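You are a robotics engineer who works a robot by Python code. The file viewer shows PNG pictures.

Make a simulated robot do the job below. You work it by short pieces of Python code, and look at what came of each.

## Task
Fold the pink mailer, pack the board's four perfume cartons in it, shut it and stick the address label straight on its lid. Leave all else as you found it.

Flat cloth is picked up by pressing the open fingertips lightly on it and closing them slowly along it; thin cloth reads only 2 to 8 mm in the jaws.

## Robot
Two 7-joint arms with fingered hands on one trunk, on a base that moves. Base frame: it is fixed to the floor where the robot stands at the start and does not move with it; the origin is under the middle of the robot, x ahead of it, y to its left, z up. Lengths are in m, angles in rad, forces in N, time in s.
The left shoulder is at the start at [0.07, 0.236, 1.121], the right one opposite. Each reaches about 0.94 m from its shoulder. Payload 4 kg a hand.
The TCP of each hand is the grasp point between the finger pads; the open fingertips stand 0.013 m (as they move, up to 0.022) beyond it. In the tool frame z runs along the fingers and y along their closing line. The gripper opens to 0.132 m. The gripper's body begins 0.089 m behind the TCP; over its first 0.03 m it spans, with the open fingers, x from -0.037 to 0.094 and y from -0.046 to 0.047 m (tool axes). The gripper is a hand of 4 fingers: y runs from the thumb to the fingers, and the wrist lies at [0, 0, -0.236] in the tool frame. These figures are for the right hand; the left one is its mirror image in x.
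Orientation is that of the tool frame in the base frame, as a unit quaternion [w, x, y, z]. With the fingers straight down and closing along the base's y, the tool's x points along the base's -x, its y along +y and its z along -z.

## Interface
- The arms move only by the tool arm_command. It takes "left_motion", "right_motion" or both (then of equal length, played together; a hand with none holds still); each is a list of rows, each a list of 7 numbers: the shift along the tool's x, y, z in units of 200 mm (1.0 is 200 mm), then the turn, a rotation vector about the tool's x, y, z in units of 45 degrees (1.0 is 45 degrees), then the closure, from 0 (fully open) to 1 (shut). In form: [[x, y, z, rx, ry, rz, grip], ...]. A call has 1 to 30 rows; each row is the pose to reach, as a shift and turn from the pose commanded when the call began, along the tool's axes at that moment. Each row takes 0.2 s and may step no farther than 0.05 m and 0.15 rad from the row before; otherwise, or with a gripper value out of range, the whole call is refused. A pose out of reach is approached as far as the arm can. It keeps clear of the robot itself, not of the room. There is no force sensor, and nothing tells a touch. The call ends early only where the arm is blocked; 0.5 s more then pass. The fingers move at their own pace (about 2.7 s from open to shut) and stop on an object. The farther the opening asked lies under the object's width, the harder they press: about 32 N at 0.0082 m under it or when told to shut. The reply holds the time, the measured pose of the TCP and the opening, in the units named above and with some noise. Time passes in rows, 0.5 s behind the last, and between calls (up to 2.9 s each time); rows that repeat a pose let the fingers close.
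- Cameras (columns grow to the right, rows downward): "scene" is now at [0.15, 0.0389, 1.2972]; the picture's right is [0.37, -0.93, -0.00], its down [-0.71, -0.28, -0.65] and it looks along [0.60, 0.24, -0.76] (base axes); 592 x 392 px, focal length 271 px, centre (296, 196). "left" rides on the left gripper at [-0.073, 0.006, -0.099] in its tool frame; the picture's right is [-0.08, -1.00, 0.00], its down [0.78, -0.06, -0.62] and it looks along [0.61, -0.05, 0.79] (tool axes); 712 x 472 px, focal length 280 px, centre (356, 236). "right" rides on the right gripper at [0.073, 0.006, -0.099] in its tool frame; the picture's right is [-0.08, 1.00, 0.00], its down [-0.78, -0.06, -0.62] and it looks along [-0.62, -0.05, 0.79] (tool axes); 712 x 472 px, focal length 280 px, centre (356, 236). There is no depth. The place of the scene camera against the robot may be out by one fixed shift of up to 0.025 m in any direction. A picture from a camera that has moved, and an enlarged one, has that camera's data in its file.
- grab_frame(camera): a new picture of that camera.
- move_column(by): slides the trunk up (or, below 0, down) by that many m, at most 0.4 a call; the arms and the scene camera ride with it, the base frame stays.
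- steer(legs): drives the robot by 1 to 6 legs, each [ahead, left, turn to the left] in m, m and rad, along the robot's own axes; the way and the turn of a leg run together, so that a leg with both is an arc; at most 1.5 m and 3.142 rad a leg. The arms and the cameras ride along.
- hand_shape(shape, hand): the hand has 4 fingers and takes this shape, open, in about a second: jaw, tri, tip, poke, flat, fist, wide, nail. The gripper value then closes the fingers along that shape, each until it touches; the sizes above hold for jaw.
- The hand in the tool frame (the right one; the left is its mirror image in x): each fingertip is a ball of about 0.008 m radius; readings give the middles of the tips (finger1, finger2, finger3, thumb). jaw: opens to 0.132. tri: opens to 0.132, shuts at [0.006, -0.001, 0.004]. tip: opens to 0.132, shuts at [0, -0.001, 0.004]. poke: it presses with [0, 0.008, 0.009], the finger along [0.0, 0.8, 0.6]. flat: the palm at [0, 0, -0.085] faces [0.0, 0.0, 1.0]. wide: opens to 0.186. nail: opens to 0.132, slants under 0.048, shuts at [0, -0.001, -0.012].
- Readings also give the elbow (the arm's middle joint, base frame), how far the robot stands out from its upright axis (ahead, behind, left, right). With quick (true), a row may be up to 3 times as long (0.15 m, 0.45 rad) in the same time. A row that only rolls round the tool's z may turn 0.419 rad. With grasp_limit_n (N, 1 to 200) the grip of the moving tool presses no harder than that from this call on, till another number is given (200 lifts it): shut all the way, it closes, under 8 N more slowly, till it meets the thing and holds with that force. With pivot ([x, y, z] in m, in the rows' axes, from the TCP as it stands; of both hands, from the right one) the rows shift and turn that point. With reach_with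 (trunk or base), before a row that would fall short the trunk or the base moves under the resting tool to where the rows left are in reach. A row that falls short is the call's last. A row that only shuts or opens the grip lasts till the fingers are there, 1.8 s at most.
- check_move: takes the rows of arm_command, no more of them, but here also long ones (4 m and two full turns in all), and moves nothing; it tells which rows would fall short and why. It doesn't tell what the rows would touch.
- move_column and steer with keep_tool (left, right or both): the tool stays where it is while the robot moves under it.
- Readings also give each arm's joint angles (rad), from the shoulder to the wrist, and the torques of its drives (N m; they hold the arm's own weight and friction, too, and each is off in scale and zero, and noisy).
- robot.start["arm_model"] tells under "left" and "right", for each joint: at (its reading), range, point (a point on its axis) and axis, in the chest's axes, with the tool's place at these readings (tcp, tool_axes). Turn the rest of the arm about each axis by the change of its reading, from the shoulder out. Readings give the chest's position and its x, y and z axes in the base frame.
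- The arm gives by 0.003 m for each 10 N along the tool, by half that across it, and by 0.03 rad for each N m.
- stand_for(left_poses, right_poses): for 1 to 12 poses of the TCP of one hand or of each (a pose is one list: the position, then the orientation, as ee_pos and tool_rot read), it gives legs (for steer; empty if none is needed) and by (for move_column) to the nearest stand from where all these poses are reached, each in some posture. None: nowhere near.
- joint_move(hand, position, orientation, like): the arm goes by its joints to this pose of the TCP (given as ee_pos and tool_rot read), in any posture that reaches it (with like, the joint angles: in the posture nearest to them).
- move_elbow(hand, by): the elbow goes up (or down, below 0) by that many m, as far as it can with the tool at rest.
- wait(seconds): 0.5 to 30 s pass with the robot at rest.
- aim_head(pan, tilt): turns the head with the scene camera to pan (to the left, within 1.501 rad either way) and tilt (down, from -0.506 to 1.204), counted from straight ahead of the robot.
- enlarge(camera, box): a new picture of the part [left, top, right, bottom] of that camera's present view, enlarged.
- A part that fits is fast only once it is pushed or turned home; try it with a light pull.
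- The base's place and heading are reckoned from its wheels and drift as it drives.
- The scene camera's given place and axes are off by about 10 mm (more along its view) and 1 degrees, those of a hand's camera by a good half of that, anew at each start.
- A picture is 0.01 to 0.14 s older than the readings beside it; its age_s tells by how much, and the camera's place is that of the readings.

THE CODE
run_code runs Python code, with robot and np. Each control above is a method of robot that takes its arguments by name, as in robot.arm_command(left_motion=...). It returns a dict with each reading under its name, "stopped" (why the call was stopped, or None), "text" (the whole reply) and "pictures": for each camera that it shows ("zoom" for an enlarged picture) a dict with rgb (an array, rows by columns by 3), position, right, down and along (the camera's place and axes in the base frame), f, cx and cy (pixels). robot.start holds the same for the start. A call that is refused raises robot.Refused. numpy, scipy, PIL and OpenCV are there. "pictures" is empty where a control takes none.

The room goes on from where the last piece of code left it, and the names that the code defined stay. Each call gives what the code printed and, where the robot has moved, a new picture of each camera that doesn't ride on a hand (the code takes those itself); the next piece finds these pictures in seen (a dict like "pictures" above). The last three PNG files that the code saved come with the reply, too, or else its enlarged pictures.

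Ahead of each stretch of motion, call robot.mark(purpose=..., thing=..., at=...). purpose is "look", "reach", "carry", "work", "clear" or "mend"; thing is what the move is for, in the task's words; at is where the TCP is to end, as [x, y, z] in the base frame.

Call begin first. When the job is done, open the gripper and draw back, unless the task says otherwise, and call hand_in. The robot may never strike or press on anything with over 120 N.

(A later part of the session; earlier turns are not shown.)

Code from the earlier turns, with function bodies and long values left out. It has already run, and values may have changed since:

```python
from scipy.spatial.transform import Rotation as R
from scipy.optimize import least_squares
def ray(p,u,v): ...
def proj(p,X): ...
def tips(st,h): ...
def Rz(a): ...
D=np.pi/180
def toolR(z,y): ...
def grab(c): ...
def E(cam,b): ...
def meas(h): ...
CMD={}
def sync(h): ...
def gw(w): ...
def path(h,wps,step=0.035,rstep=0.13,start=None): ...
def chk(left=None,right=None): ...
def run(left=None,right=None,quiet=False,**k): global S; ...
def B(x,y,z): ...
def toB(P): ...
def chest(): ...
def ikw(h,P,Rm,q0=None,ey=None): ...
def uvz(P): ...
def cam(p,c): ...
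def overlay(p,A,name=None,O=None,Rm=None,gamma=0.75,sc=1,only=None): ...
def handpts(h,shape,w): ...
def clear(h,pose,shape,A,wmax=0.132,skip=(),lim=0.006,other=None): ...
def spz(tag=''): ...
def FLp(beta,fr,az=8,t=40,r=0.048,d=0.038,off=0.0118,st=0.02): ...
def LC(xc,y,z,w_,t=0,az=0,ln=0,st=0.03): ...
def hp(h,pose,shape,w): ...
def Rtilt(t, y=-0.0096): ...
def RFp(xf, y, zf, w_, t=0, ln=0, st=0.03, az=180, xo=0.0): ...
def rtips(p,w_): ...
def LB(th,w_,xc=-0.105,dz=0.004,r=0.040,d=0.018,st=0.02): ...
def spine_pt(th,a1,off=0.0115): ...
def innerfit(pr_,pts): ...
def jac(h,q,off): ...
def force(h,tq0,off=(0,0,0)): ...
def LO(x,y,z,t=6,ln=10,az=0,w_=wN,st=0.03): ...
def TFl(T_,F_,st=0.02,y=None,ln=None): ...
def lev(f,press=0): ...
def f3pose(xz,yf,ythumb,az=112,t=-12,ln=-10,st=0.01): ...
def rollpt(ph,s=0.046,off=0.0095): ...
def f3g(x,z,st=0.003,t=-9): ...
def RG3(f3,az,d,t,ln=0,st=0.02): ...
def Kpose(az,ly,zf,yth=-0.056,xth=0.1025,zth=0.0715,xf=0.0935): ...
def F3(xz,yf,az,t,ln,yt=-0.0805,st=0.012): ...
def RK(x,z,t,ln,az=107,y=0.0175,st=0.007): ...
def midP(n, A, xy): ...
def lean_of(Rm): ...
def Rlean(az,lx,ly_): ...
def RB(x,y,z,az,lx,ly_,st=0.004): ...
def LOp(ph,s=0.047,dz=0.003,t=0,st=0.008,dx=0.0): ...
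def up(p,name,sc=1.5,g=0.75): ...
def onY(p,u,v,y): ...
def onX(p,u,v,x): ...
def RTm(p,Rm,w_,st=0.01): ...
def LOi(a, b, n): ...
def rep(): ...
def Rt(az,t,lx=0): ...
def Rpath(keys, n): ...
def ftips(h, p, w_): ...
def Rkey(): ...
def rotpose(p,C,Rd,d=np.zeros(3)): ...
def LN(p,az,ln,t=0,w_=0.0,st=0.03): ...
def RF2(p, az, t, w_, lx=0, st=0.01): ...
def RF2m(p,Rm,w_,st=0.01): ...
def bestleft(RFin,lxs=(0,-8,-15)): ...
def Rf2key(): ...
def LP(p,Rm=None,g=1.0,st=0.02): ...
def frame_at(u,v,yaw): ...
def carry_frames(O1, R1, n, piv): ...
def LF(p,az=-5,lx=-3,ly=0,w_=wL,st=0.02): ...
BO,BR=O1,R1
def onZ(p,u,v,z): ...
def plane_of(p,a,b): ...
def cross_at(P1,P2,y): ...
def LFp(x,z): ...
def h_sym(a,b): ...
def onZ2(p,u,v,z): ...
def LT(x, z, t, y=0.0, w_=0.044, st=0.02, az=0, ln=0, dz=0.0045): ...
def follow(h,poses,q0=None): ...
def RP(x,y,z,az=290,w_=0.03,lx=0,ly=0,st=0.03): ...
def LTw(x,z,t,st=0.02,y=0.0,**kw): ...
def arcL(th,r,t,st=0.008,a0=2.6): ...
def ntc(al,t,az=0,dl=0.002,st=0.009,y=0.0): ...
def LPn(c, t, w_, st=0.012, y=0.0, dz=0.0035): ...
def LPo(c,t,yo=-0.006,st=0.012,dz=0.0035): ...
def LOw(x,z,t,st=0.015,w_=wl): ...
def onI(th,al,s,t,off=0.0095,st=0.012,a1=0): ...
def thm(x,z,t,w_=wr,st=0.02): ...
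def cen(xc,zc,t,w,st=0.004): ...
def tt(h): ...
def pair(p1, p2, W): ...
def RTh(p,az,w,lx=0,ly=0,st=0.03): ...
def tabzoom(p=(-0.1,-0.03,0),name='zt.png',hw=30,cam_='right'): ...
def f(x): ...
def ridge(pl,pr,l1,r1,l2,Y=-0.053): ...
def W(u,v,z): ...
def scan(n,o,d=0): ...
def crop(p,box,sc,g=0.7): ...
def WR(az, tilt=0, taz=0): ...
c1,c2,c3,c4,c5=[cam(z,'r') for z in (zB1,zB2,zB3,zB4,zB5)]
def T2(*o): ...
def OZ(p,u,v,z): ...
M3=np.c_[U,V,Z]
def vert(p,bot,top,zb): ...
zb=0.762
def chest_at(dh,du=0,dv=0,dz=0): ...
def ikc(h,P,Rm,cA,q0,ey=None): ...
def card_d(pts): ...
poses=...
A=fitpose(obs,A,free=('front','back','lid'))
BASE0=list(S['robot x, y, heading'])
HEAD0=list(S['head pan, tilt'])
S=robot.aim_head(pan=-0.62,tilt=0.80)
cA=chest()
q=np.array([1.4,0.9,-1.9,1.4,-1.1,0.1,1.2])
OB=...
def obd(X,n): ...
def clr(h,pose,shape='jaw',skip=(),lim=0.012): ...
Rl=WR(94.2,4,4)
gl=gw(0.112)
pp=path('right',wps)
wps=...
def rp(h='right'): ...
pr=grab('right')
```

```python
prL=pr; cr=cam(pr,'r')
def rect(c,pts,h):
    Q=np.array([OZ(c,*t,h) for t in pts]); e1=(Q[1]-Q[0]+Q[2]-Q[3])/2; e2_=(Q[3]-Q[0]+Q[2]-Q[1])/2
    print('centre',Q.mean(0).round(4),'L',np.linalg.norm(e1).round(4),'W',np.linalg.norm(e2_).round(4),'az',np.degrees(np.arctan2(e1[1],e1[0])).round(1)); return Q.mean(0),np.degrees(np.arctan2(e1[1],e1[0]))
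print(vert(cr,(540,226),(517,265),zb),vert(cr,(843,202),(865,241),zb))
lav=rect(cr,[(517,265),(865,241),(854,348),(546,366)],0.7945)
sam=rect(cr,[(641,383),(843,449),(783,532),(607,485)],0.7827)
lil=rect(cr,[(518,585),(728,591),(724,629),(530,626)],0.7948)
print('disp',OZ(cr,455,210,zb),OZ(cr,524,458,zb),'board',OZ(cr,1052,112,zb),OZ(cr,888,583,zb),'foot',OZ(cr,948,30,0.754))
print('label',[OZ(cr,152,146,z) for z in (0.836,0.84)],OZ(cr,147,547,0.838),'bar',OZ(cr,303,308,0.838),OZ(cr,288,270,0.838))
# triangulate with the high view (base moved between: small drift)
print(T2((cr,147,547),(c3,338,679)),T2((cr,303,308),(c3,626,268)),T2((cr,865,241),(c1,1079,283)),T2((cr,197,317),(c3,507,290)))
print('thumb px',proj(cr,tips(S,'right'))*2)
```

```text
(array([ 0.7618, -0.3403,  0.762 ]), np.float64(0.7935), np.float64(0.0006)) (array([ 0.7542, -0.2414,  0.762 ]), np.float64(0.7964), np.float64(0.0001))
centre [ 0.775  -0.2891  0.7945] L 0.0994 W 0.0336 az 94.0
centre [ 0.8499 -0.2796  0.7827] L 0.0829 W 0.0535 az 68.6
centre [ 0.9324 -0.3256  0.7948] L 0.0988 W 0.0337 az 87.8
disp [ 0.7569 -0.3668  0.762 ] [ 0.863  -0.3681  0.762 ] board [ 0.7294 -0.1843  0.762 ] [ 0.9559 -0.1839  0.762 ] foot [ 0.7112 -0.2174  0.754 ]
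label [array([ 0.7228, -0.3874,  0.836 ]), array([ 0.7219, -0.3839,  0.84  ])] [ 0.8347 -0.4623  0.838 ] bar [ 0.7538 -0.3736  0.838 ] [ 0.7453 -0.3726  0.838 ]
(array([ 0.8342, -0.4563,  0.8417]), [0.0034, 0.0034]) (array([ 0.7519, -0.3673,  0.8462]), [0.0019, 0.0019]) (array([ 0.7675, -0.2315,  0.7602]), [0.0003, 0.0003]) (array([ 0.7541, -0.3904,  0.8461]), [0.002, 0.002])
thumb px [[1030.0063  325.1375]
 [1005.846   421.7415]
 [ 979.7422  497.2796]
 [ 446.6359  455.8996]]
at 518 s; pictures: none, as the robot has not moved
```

```python
sh=np.array([-0.002,-0.0068,0])
for n in ('disp','label','board','lav','sam','lily','rose'): OB[n]=(tuple(np.array(OB[n][0])+sh),)+OB[n][1:]
BO=BO+W(*sh)
wps=[(W(0.774,-0.2843,0.845),Rl,gl,0.02),(W(0.774,-0.2843,0.80),Rl,gl,0.02),(W(0.774,-0.2843,0.7845),Rl,gl,0.01)]
run(right=path('right',wps),quiet=True); rp(); print(force('right',S['right_joint torques'])[0]); tq_=np.array(S['right_joint torques'])
pr=grab('right'); up(pr,'r.png',1.5,0.65)
```

```text
right tcp [ 0.774 -0.283  0.785] tips [[0.747, -0.2203, 0.7782], [0.77, -0.2181, 0.7805], [0.793, -0.2173, 0.7819], [0.7789, -0.3488, 0.7822]] w 0.1111 elb [ 0.604 -0.467  1.263]
[0. 0. 0.]
at 519 s; pictures: scene, r.png
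```

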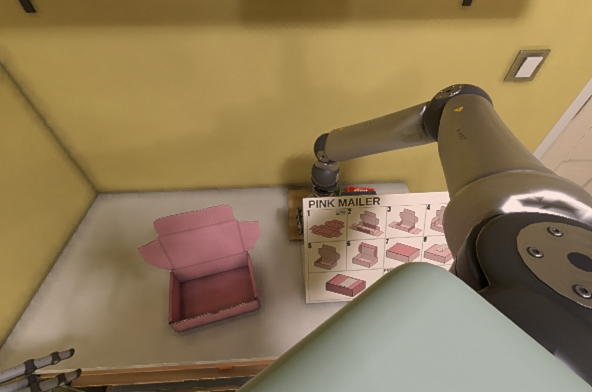

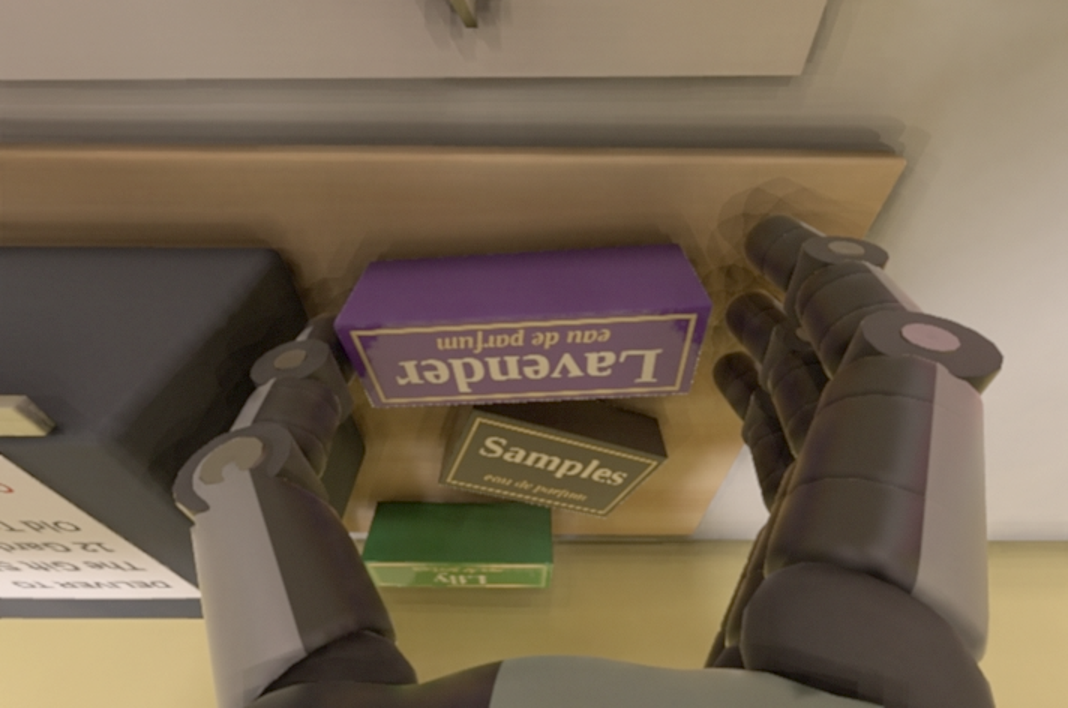

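```python
gC=gw(0.094)
Pg=W(0.7745,-0.2885,0.7845)
run(right=[(W(0.774,-0.286,0.7845),Rl,gw(0.104)),(Pg,Rl,gC),(Pg,Rl,gC),(Pg,Rl,gC)],quiet=True,grasp_limit_n=16); rp(); print(tt('right').tolist())
def BP(x,y,z,tilt,w,st=0.03,az=0):
    # right hand in the box frame: tool y along -X, fingers tilted toward +Y
    Rm=BR@Rz(az*D)@toolR((0,np.sin(tilt*D),-np.cos(tilt*D)),(-1,0,0)); return (B(x,y,z),Rm,gw(w),st)
wps=[(W(0.778,-0.286,0.815),Rl,gC,0.012),(W(0.803,-0.268,0.91),Rl,gC,0.04),(W(0.79,-0.22,1.01),WR(96,4),gC,0.045),(W(0.72,-0.14,1.065),WR(98,4),gC,0.045),(W(0.61,-0.05,1.06),WR(100,4),gC,0.045),BP(0.012,-0.005,0.24,4,0.094,0.045),BP(0.008,0.005,0.13,4,0.094,0.04)]
pp=path('right',wps)
for p in pp: print(uvz(p[0]),clr('right',p,skip=('lav',)),clear('right',p,'jaw',A,lim=0.03))
chk(right=pp); pr=grab('right'); up(pr,'r.png',1.5,0.65)
```

```text
right tcp [ 0.773 -0.287  0.785] tips [[0.747, -0.2402, 0.7771], [0.7696, -0.2288, 0.7798], [0.7919, -0.2305, 0.7798], [0.7775, -0.3405, 0.7798]] w 0.0947 elb [ 0.605 -0.471  1.263]
[[0.0228, 0.0484, 0.0062], [-0.0007, 0.0581, 0.0051], [-0.0228, 0.0548, 0.0067], [-0.0005, -0.0538, 0.0052]]
[ 0.776 -0.288  0.795] [('disp', 'th1', 12)] [('table', 'th2', 30)]
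[ 0.777 -0.287  0.805] [] []
[ 0.778 -0.286  0.815] [] []
[ 0.786 -0.28   0.847] [] []
[ 0.795 -0.274  0.878] [] []
[ 0.803 -0.268  0.91 ] [] []
[ 0.799 -0.252  0.943] [] []
[ 0.794 -0.236  0.977] [] []
[ 0.79 -0.22  1.01] [] []
[ 0.767 -0.193  1.028] [] []
[ 0.743 -0.167  1.047] [] []
[ 0.72  -0.14   1.065] [] []
[ 0.692 -0.118  1.064] [] []
[ 0.665 -0.095  1.062] [] []
[ 0.638 -0.073  1.061] [] []
[ 0.61 -0.05  1.06] [] []
[ 0.592 -0.03   1.038] [] []
[ 0.575 -0.01   1.016] [] []
[0.557 0.01  0.993] [] []
[0.56  0.012 0.957] [] []
[0.563 0.014 0.92 ] [] []
[0.566 0.016 0.883] [] []
every row is in reach
right fingertips at the last pose, as now bent (base frame): [[0.468, 0.26, 0.876], [0.48, 0.283, 0.878], [0.503, 0.29, 0.879], [0.546, 0.192, 0.879]]
at 520 s; pictures: scene, r.png
```

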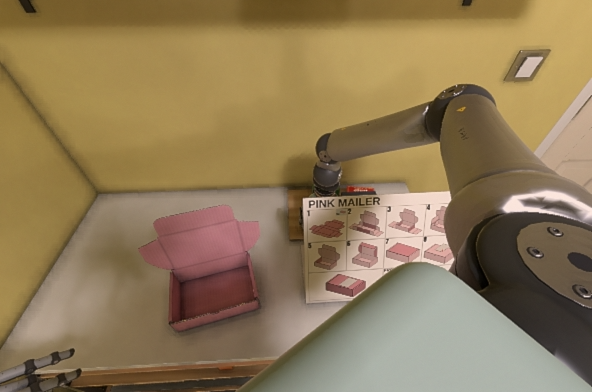

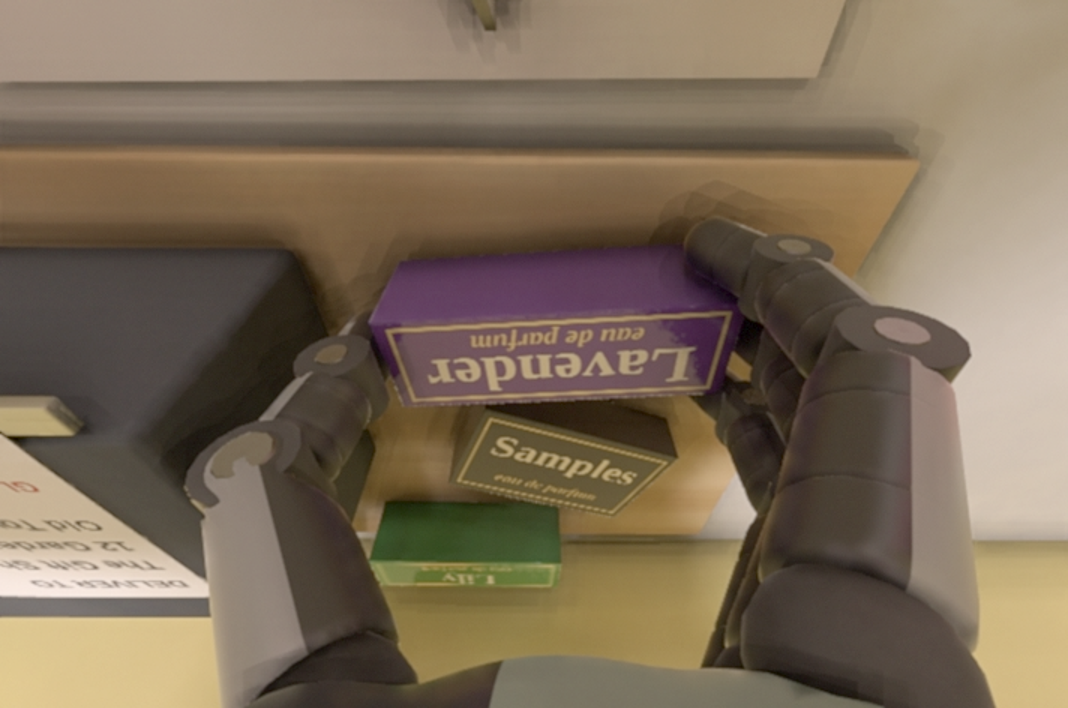

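```python
robot.mark(purpose='carry',thing='Lavender perfume carton',at=list(map(float,B(0.008,0.02,0.022))))
run(right=pp[:6],quiet=True); rp(); print(tt('right').tolist())
pr=grab('right'); up(pr,'r.png',1.0,0.65)
if S['right_grip_width']>0.092 and tt('right')[1][1]>0.055:
    run(right=pp[6:],quiet=True); rp(); pr=grab('right'); up(pr,'r2.png',2,0.65)
```

```text
right tcp [ 0.802 -0.268  0.91 ] tips [[0.7761, -0.2176, 0.9029], [0.799, -0.2097, 0.9054], [0.8204, -0.211, 0.9073], [0.8065, -0.3224, 0.9061]] w 0.0948 elb [ 0.602 -0.481  1.316]
[[0.0228, 0.0519, 0.0059], [-0.0007, 0.0581, 0.0051], [-0.0221, 0.0553, 0.0047], [-0.0001, -0.0548, 0.0041]]
right tcp [0.565 0.018 0.884] tips [[0.531, 0.0659, 0.8776], [0.5532, 0.0717, 0.878], [0.5746, 0.0769, 0.8803], [0.5786, -0.0361, 0.8806]] w 0.0939 elb [ 0.601 -0.223  1.341]
at 526 s; pictures: scene, r.png, r2.png
```

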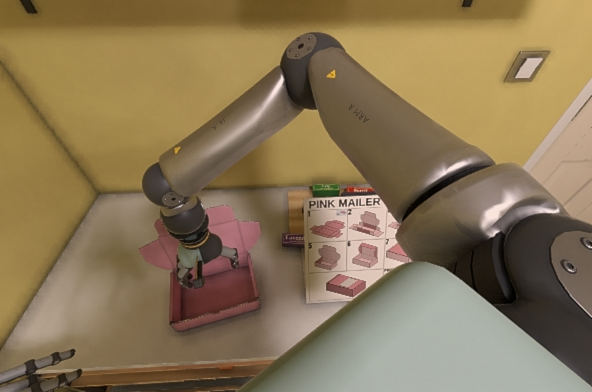

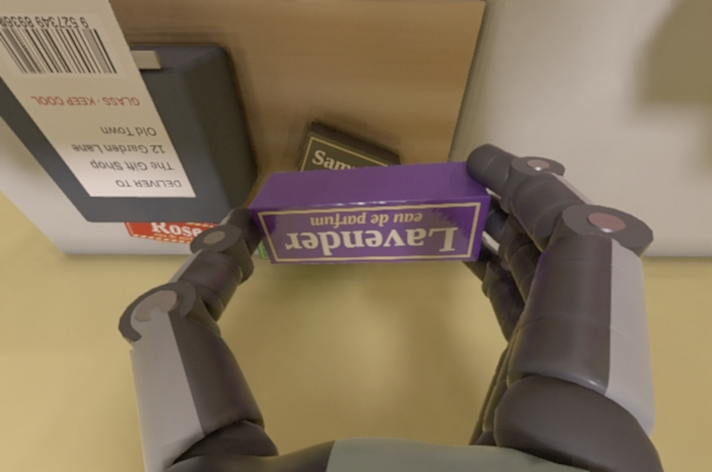

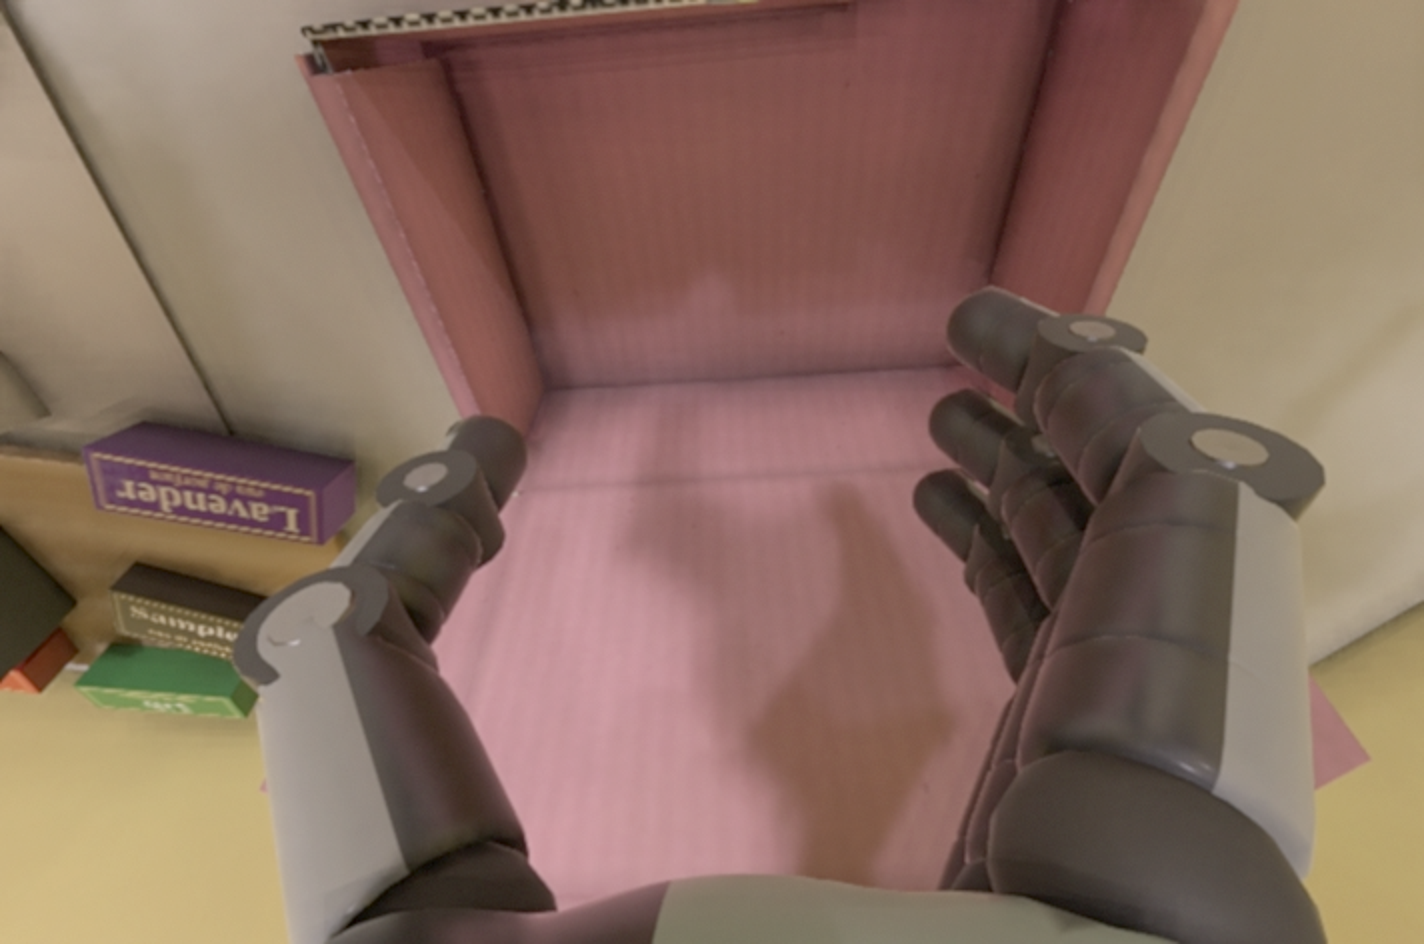

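```python
prD=pr
zd=E('right',[20,195,200,315]); up(zd,'a.png',2,0.65)
zs=E('scene',[268,215,328,255]); up(zs,'b.png',2,0.65); psD=grab('scene')
```

```text
at 526 s; pictures: a.png, b.png
```

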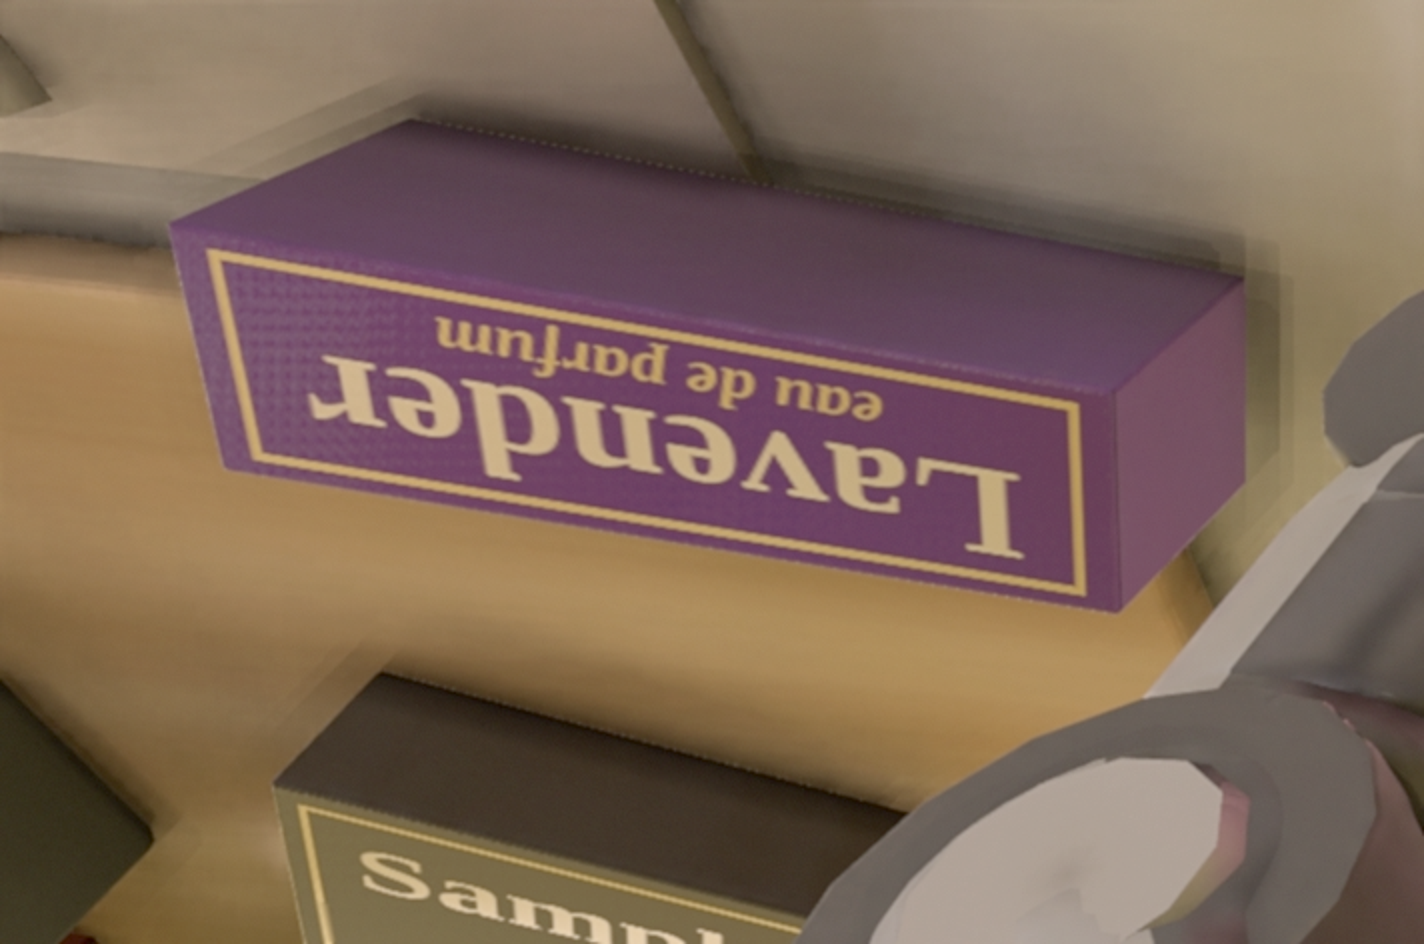

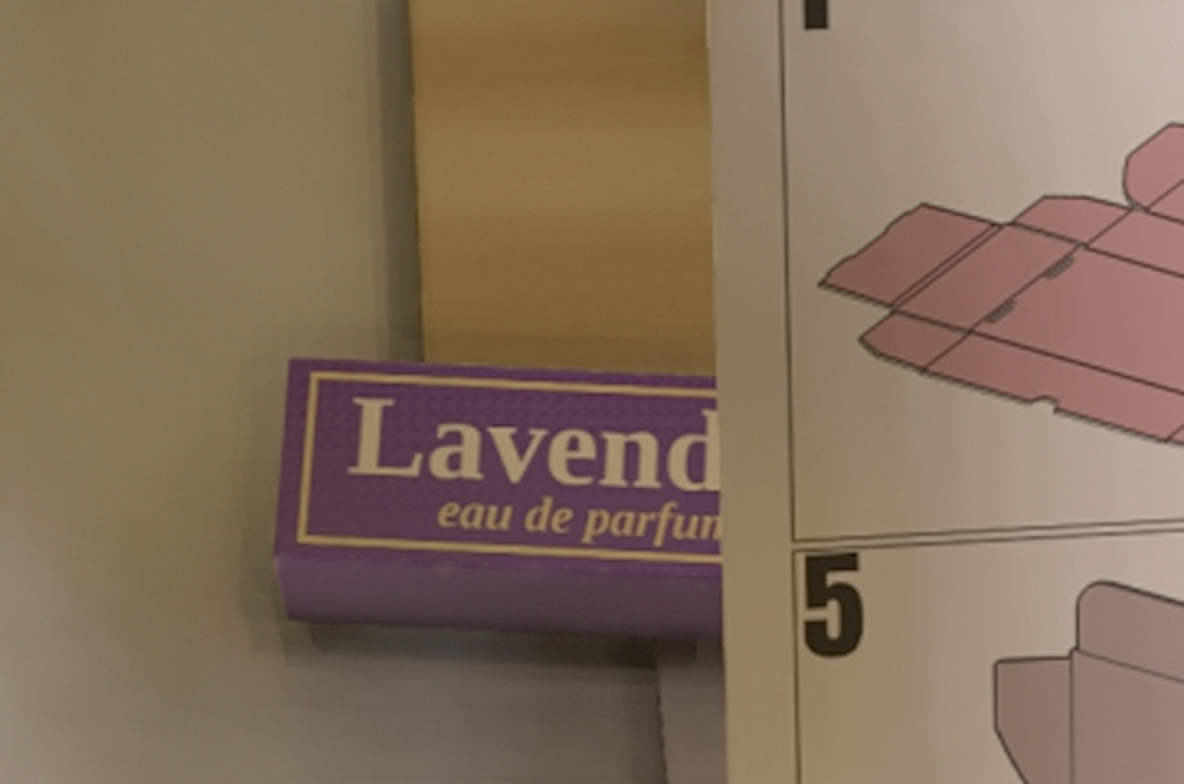

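```python
def fitbox(obs,dims,x0):
    def f(x):
        Rm=R.from_rotvec(x[3:]).as_matrix(); r=[]
        for s,p,u,v in obs:
            X=M3@(x[:3]+Rm@(np.array(s)*dims/2)); o,d=ray(p,u/2,v/2); r+=list(np.cross(X-o,d)*1000)
        return r
    s=least_squares(f,x0); Rm=R.from_rotvec(s.x[3:]).as_matrix()
    print('centre',s.x[:3].round(4),'axes',Rm.T.round(3).tolist(),'res',np.round(np.linalg.norm(s.fun.reshape(-1,3),axis=1),1))
    C=np.array([s.x[:3]+Rm@(np.array([a,b,-1])*dims/2) for a in (-1,1) for b in (-1,1)]); print('bottom',C.round(4).tolist()); return s.x[:3],Rm
cd=cam(zd,'r'); dimsL=np.array([0.0335,0.0995,0.0328])
cL,RLv=fitbox([((-1,-1,1),cd,171,224),((-1,1,1),cd,1114,393),((1,1,1),cd,1120,612),((1,-1,1),cd,226,468),((-1,-1,-1),cd,411,119),((-1,1,-1),cd,1243,277),((1,1,-1),cd,1246,484)],dimsL,[0.72,-0.2,0.775,0,0,0])
cr=cam(prD,'r')
for nm,(u,v),z in [('wFR',(303,28),0.0603),('spineFR',(345,72),0.0645),('outerFR',(299,56),0.0623),('floorBR',(546,388),0),('floorBL',(965,366),0),('flapL',(1370,759),0.166),('floorL',(1050,20),0)]:
    print(nm,onZ(cr,u/2,v/2,z))
overlay(cr,A,'a.png',sc=2); print('foot edge',OZ(cr,40,8,0.754),OZ(cr,230,435,0.754))
```

```text
centre [ 0.7156 -0.2071  0.774 ] axes [[0.954, -0.112, 0.277], [0.117, 0.993, -0.0], [-0.275, 0.033, 0.961]] res [0.1 0.2 0.2 0.2 0.2 0.1 0.1]
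bottom [[0.6984, -0.2552, 0.7536], [0.71, -0.1564, 0.7536], [0.7303, -0.259, 0.7629], [0.7419, -0.1601, 0.7629]]
wFR [ 0.0995 -0.073   0.0603]
spineFR [ 0.0917 -0.0645  0.0645]
outerFR [ 0.1022 -0.0681  0.0623]
floorBR [ 0.0936  0.0681 -0.    ]
floorBL [-0.105   0.0697  0.    ]
flapL [-0.1662  0.097   0.166 ]
floorL [-0.1025 -0.0568  0.    ]
foot edge [ 0.5277 -0.2036  0.754 ] [ 0.7013 -0.2153  0.754 ]
at 526 s; pictures: a.png
```

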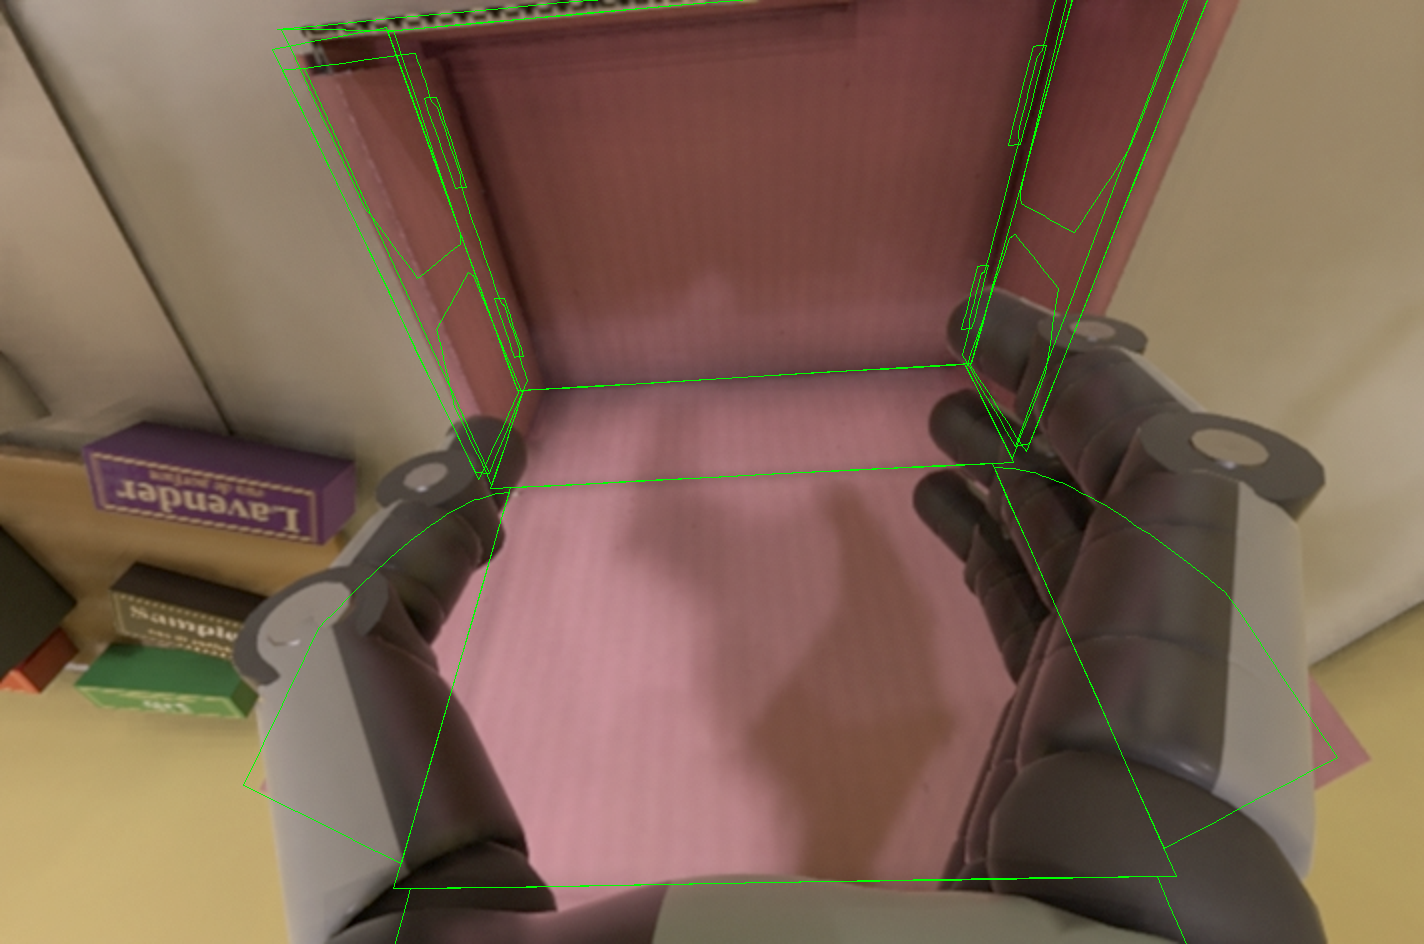

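```python
BO=BO+BR@np.array([-0.005,0,0])
OB['lav']=((0.7156,-0.2071,0.774),(0.0498,0.02,0.02),83.3)
Rd=WR(83.3,-5,-7); gO=gw(0.122)
wps=[BP(0.012,-0.005,0.24,4,0.10,0.045),(W(0.61,-0.05,1.05),WR(98,2),gw(0.11),0.045),(W(0.70,-0.125,1.045),WR(90,-2),gw(0.115),0.045),(W(0.742,-0.165,0.98),Rd,gO,0.045),(W(0.74,-0.175,0.89),Rd,gO,0.045),(W(0.717,-0.205,0.845),Rd,gO,0.03),(W(0.7156,-0.207,0.782),Rd,gO,0.03)]
pp=path('right',wps); q=np.array(S['right_joint angles'])
for p in pp:
    q,ep,er,pts=ikw('right',p[0],p[1],q); print(uvz(p[0]),clr('right',p,lim=0.025),clear('right',p,'jaw',A,lim=0.025),'arm-card %.3f'%card_d(pts))
chk(right=pp)
```

```text
[0.563 0.015 0.92 ] [] [] arm-card 0.214
[0.559 0.015 0.957] [] [] arm-card 0.229
[0.556 0.015 0.993] [] [] arm-card 0.247
[ 0.574 -0.007  1.012] [] [] arm-card 0.235
[ 0.592 -0.028  1.031] [] [] arm-card 0.227
[ 0.61 -0.05  1.05] [] [] arm-card 0.223
[ 0.64  -0.075  1.048] [] [] arm-card 0.201
[ 0.67  -0.1    1.047] [] [] arm-card 0.185
[ 0.7   -0.125  1.045] [] [] arm-card 0.176
[ 0.721 -0.145  1.012] [] [] arm-card 0.146
[ 0.742 -0.165  0.98 ] [] [] arm-card 0.122
[ 0.741 -0.168  0.95 ] [] [] arm-card 0.097
[ 0.741 -0.172  0.92 ] [] [] arm-card 0.075
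[ 0.74  -0.175  0.89 ] [('card', 'cam', 25)] [] arm-card 0.056
[ 0.728 -0.19   0.867] [('card', 'cam', 11)] [] arm-card 0.033
[ 0.717 -0.205  0.845] [('card', 'cam', -1)] [] arm-card 0.015
[ 0.717 -0.206  0.824] [('lav', 'th2', 23), ('card', 'cam', 6)] [] arm-card 0.015
[ 0.716 -0.206  0.803] [('lav', 'th2', 11), ('card', 'cam', 15)] [] arm-card 0.017
[ 0.716 -0.207  0.782] [('board', 'th2', 16), ('lav', 'th1', 5), ('card', 'wrist', 15)] [('table', 'th2', 18)] arm-card 0.018
every row is in reach
right fingertips at the last pose, as now bent (base frame): [[0.701, 0.134, 0.779], [0.723, 0.14, 0.777], [0.745, 0.147, 0.775], [0.754, 0.034, 0.778]]
at 526 s; pictures: scene
```

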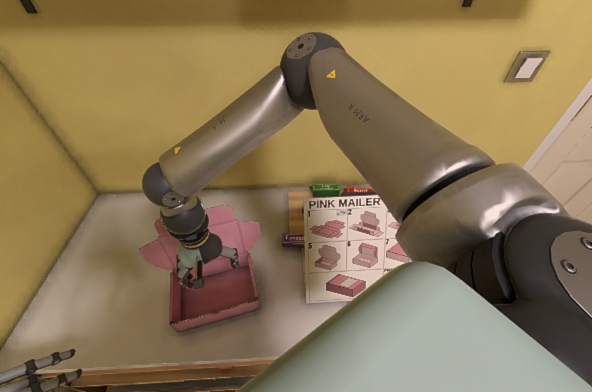

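```python
Rd=WR(83.3,-9,-7)
wps=[BP(0.012,-0.005,0.24,4,0.10,0.045),(W(0.61,-0.05,1.05),WR(98,2),gw(0.11),0.045),(W(0.70,-0.125,1.045),WR(90,-2),gw(0.115),0.045),(W(0.755,-0.165,0.98),Rd,gO,0.045),(W(0.757,-0.185,0.885),Rd,gO,0.045),(W(0.740,-0.208,0.835),Rd,gO,0.03),(W(0.722,-0.2075,0.80),Rd,gO,0.025),(W(0.7150,-0.207,0.781),Rd,gO,0.015)]
pp=path('right',wps); q=np.array(S['right_joint angles'])
for p in pp[9:]:
    q,ep,er,pts=ikw('right',p[0],p[1],q); print(uvz(p[0]),clr('right',p,lim=0.025),clear('right',p,'jaw',A,lim=0.025),'arm-card %.3f'%card_d(pts))
robot.mark(purpose='mend',thing='Lavender perfume carton',at=list(map(float,wps[-1][0])))
run(right=path('right',wps[:6]),quiet=True,grasp_limit_n=22); rp(); pr=grab('right'); up(pr,'r.png',2,0.65)
```

```text
[ 0.718 -0.138  1.023] [] [] arm-card 0.157
[ 0.737 -0.152  1.002] [] [] arm-card 0.143
[ 0.755 -0.165  0.98 ] [] [] arm-card 0.135
[ 0.756 -0.172  0.948] [] [] arm-card 0.112
[ 0.756 -0.178  0.917] [] [] arm-card 0.092
[ 0.757 -0.185  0.885] [] [] arm-card 0.077
[ 0.748 -0.197  0.86 ] [('card', 'cam', 23)] [] arm-card 0.061
[ 0.74  -0.208  0.835] [('card', 'cam', 23)] [] arm-card 0.050
[ 0.731 -0.208  0.818] [('lav', 'th2', 18), ('card', 'cam', 24)] [] arm-card 0.044
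[ 0.722 -0.208  0.8  ] [('lav', 'th2', 11), ('card', 'cam', 25)] [] arm-card 0.038
[ 0.718 -0.207  0.79 ] [('board', 'th2', 21), ('lav', 'th2', 8)] [('table', 'f3_2', 25)] arm-card 0.036
[ 0.715 -0.207  0.781] [('board', 'th2', 17), ('lav', 'th1', 4)] [('table', 'f3_2', 15)] arm-card 0.034
right tcp [ 0.74  -0.206  0.834] tips [[0.7241, -0.1343, 0.8317], [0.7463, -0.1377, 0.8282], [0.7691, -0.1407, 0.8258], [0.7308, -0.2766, 0.8315]] w 0.1215 elb [ 0.628 -0.407  1.288]
at 530 s; pictures: scene, r.png
```

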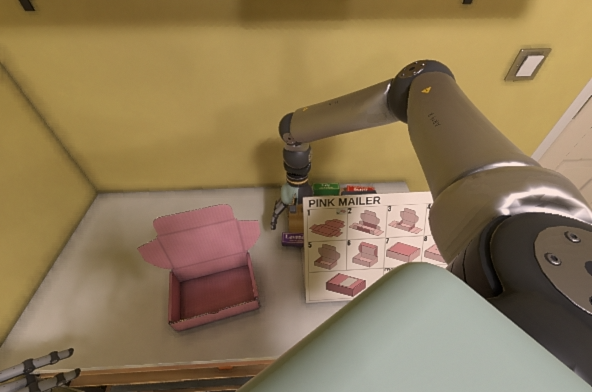

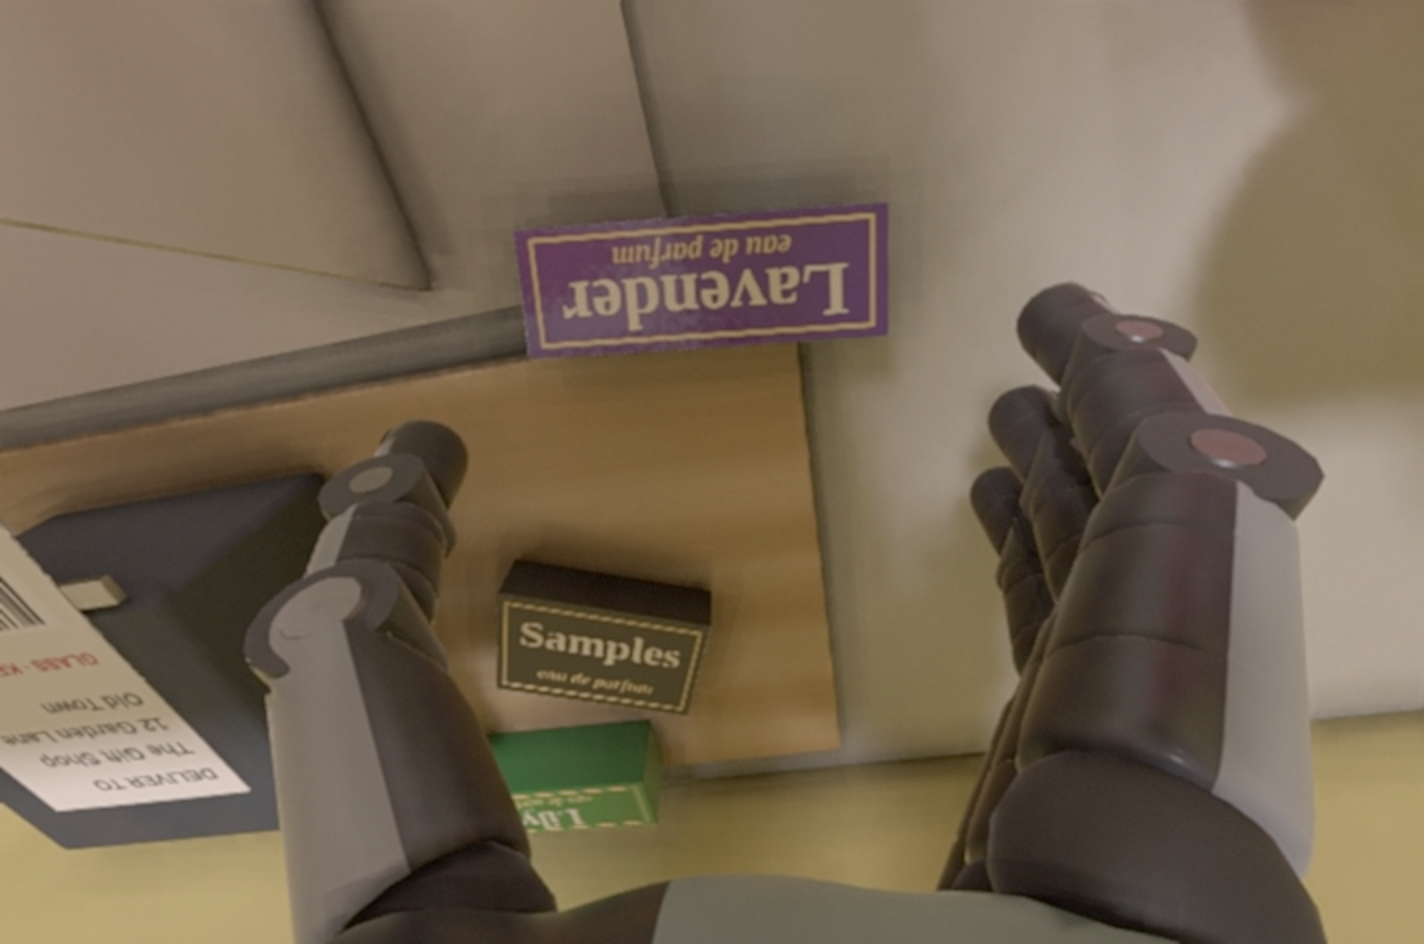

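```python
cr=cam(pr,'r')
a=OZ(cr,428,288,0.754); b=OZ(cr,315,0,0.754); print('strut foot',a,b)
def OV(p,u,v,vv):
    o,d=ray(p,u/2,v/2); o=o@M3; d=d@M3; return (o+d*(vv-o[1])/d[1]).round(4)
print('slope pt',OV(cr,0,218,a[1]))
cL2,RL2=fitbox([((-1,-1,1),cr,514,231),((-1,1,1),cr,887,203),((1,1,1),cr,888,334),((1,-1,1),cr,529,359)],dimsL,np.r_[cL,R.from_matrix(RLv).as_rotvec()])
print('cam',uvz(np.array(cr['position'])))
```

```text
strut foot [ 0.7014 -0.3012  0.754 ] [ 0.6247 -0.2992  0.754 ]
slope pt [ 0.6709 -0.3012  0.8604]
centre [ 0.7157 -0.2083  0.7743] axes [[0.943, -0.105, 0.316], [0.119, 0.993, -0.023], [-0.311, 0.059, 0.949]] res [0.1 0.1 0.1 0.1]
bottom [[0.6991, -0.2569, 0.7546], [0.7109, -0.1582, 0.7523], [0.7307, -0.2605, 0.7652], [0.7425, -0.1617, 0.7629]]
cam [ 0.684 -0.197  0.947]
at 530 s; pictures: none, as the robot has not moved
```

```python
gO=gw(0.118); gC=gw(0.084)
pp=path('right',[(W(0.722,-0.2075,0.80),Rd,gO,0.02),(W(0.7155,-0.208,0.7815),Rd,gO,0.012)])
Pg=pp[-1][0]; pp+=[(Pg,Rd,gw(0.104)),(Pg,Rd,gC),(Pg,Rd,gC),(Pg,Rd,gC)]
run(right=pp,quiet=True,grasp_limit_n=22); rp(); print(tt('right').tolist())
robot.mark(purpose='carry',thing='Lavender perfume carton',at=list(map(float,B(0.008,0.01,0.022))))
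run(right=path('right',[(W(0.720,-0.205,0.80),Rd,gC,0.01),(W(0.738,-0.195,0.835),Rd,gC,0.025)]),quiet=True); rp(); print(tt('right').tolist())
pr=grab('right'); up(pr,'r.png',2,0.65)
```

```text
right tcp [ 0.714 -0.207  0.782] tips [[0.6969, -0.1521, 0.7804], [0.7196, -0.1528, 0.7769], [0.7417, -0.157, 0.7738], [0.7074, -0.2626, 0.7774]] w 0.0918 elb [ 0.624 -0.403  1.26 ]
[[0.0232, 0.0527, 0.0048], [0.0003, 0.0547, 0.0047], [-0.0223, 0.053, 0.0042], [-0.0002, -0.0558, 0.0043]]
right tcp [ 0.737 -0.193  0.835] tips [[0.72, -0.1376, 0.8334], [0.7427, -0.139, 0.8292], [0.7648, -0.1426, 0.8268], [0.7305, -0.2481, 0.8304]] w 0.091 elb [ 0.627 -0.396  1.288]
[[0.0232, 0.0527, 0.0048], [0.0001, 0.054, 0.0054], [-0.0223, 0.053, 0.0042], [-0.0002, -0.0558, 0.0043]]
at 534 s; pictures: scene, r.png
```

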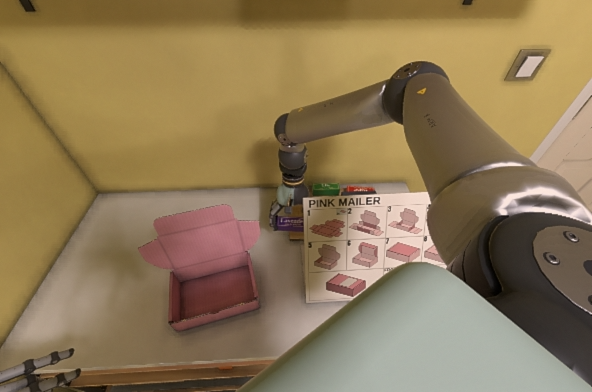

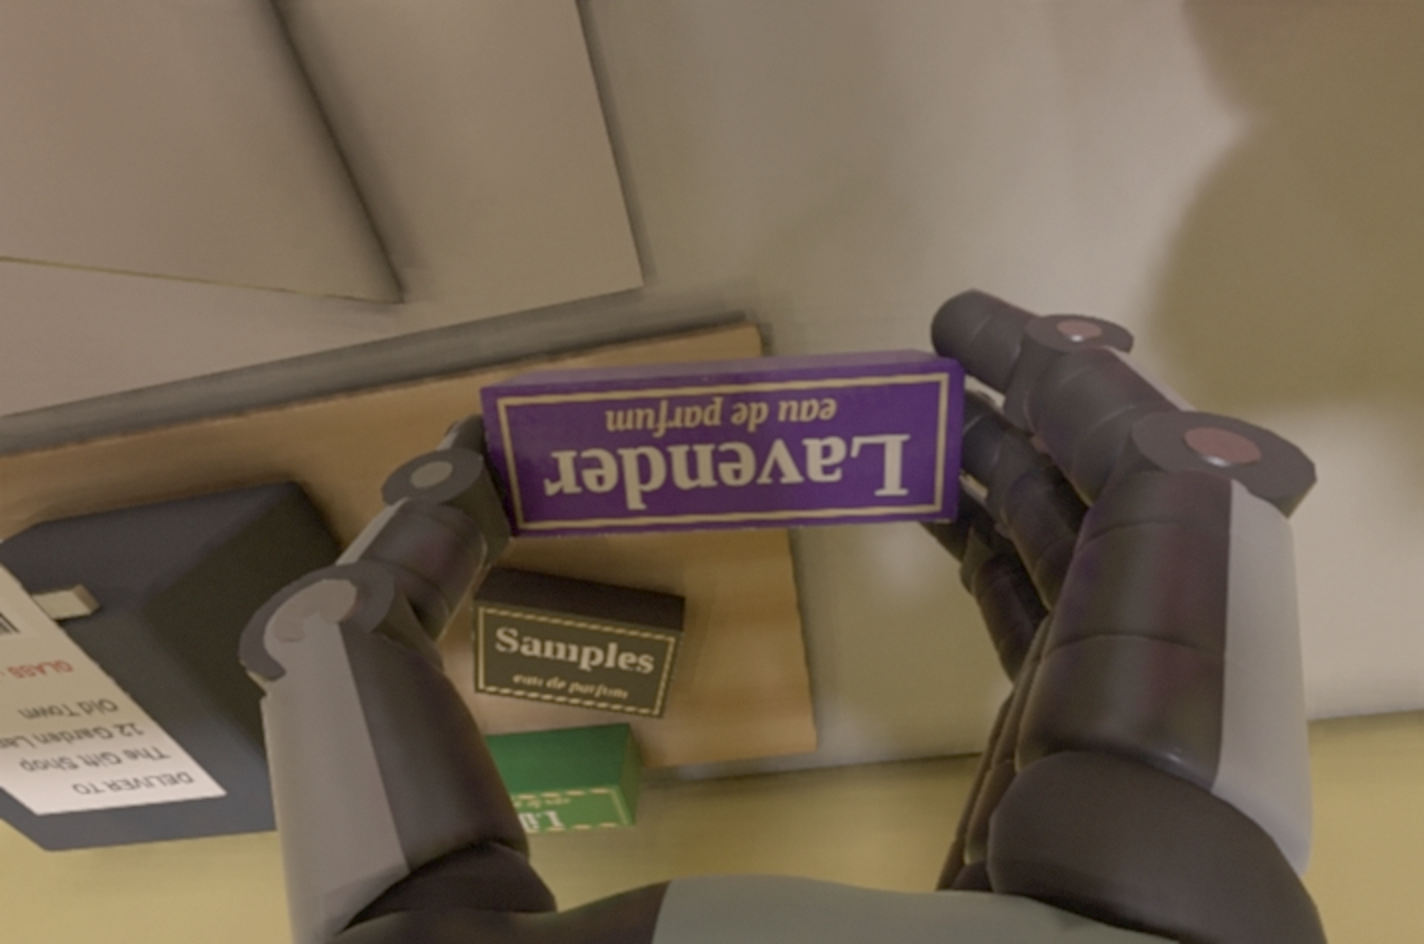

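```python
cr=cam(pr,'r'); P,Rm=meas('right')
cH,RH=fitbox([((-1,-1,1),cr,482,388),((-1,1,1),cr,962,361),((1,1,1),cr,956,519),((1,-1,1),cr,513,536),((-1,1,-1),cr,915,352)],dimsL,np.r_[P@M3,R.from_matrix(RLv).as_rotvec()])
ct=(M3@cH-P)@Rm; Rt_=Rm.T@M3@RH; print('in tool',ct.round(4),Rt_.T.round(2).tolist())
def lowest(pose): 
    C=np.array([pose[0]+pose[1]@(ct+Rt_@(np.array([a,b,c])*dimsL/2)) for a in(-1,1) for b in(-1,1) for c in(-1,1)]); C=toB(C); return C.min(0).round(4),C.max(0).round(4)
print(lowest(BP(0.008,0.005,0.03,-3,0.084)))
wps=[(W(0.755,-0.175,0.90),Rd,gC,0.035),(W(0.755,-0.16,0.99),WR(86,-7),gC,0.04),(W(0.705,-0.12,1.06),WR(92,-4),gC,0.04),(W(0.61,-0.05,1.065),WR(99,-2),gC,0.04),BP(0.012,-0.015,0.245,-1,0.084,0.04),BP(0.008,0.0,0.10,-3,0.084,0.04)]
pp=path('right',wps)
for p in pp[::2]+pp[-1:]: print(uvz(p[0]),clr('right',p,skip=('lav',),lim=0.02),clear('right',p,'jaw',A,lim=0.02))
run(right=pp,quiet=True); rp(); pr=grab('right'); up(pr,'r.png',2,0.65)
```

```text
centre [ 0.7381 -0.1954  0.8256] axes [[0.965, -0.112, 0.238], [0.11, 0.994, 0.022], [-0.239, 0.005, 0.971]] res [0.7 0.2 0.3 0.7 0.2]
bottom [[0.7204, -0.2431, 0.8046], [0.7314, -0.1442, 0.8068], [0.7527, -0.2468, 0.8126], [0.7637, -0.148, 0.8147]]
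in tool [-0.0024 -0.0026  0.0088] [[-0.92, -0.0, -0.39], [0.01, 1.0, -0.02], [0.39, -0.02, -0.92]]
(array([-0.0396, -0.0148, -0.0011]), array([0.0607, 0.0287, 0.0434]))
[ 0.744 -0.188  0.857] [] []
[ 0.755 -0.175  0.9  ] [] []
[ 0.755 -0.165  0.96 ] [] []
[ 0.738 -0.147  1.013] [] []
[ 0.705 -0.12   1.06 ] [] []
[ 0.642 -0.073  1.063] [] []
[ 0.589 -0.029  1.043] [] []
[0.546 0.012 0.998] [] []
[0.553 0.016 0.926] [] []
[0.56  0.02  0.853] [] []
[0.56  0.02  0.853] [] []
right tcp [0.56  0.025 0.854] tips [[0.526, 0.0691, 0.8499], [0.5468, 0.0777, 0.8487], [0.5702, 0.0811, 0.8467], [0.5721, -0.0298, 0.8494]] w 0.0909 elb [ 0.602 -0.217  1.31 ]
at 539 s; pictures: scene, r.png
```

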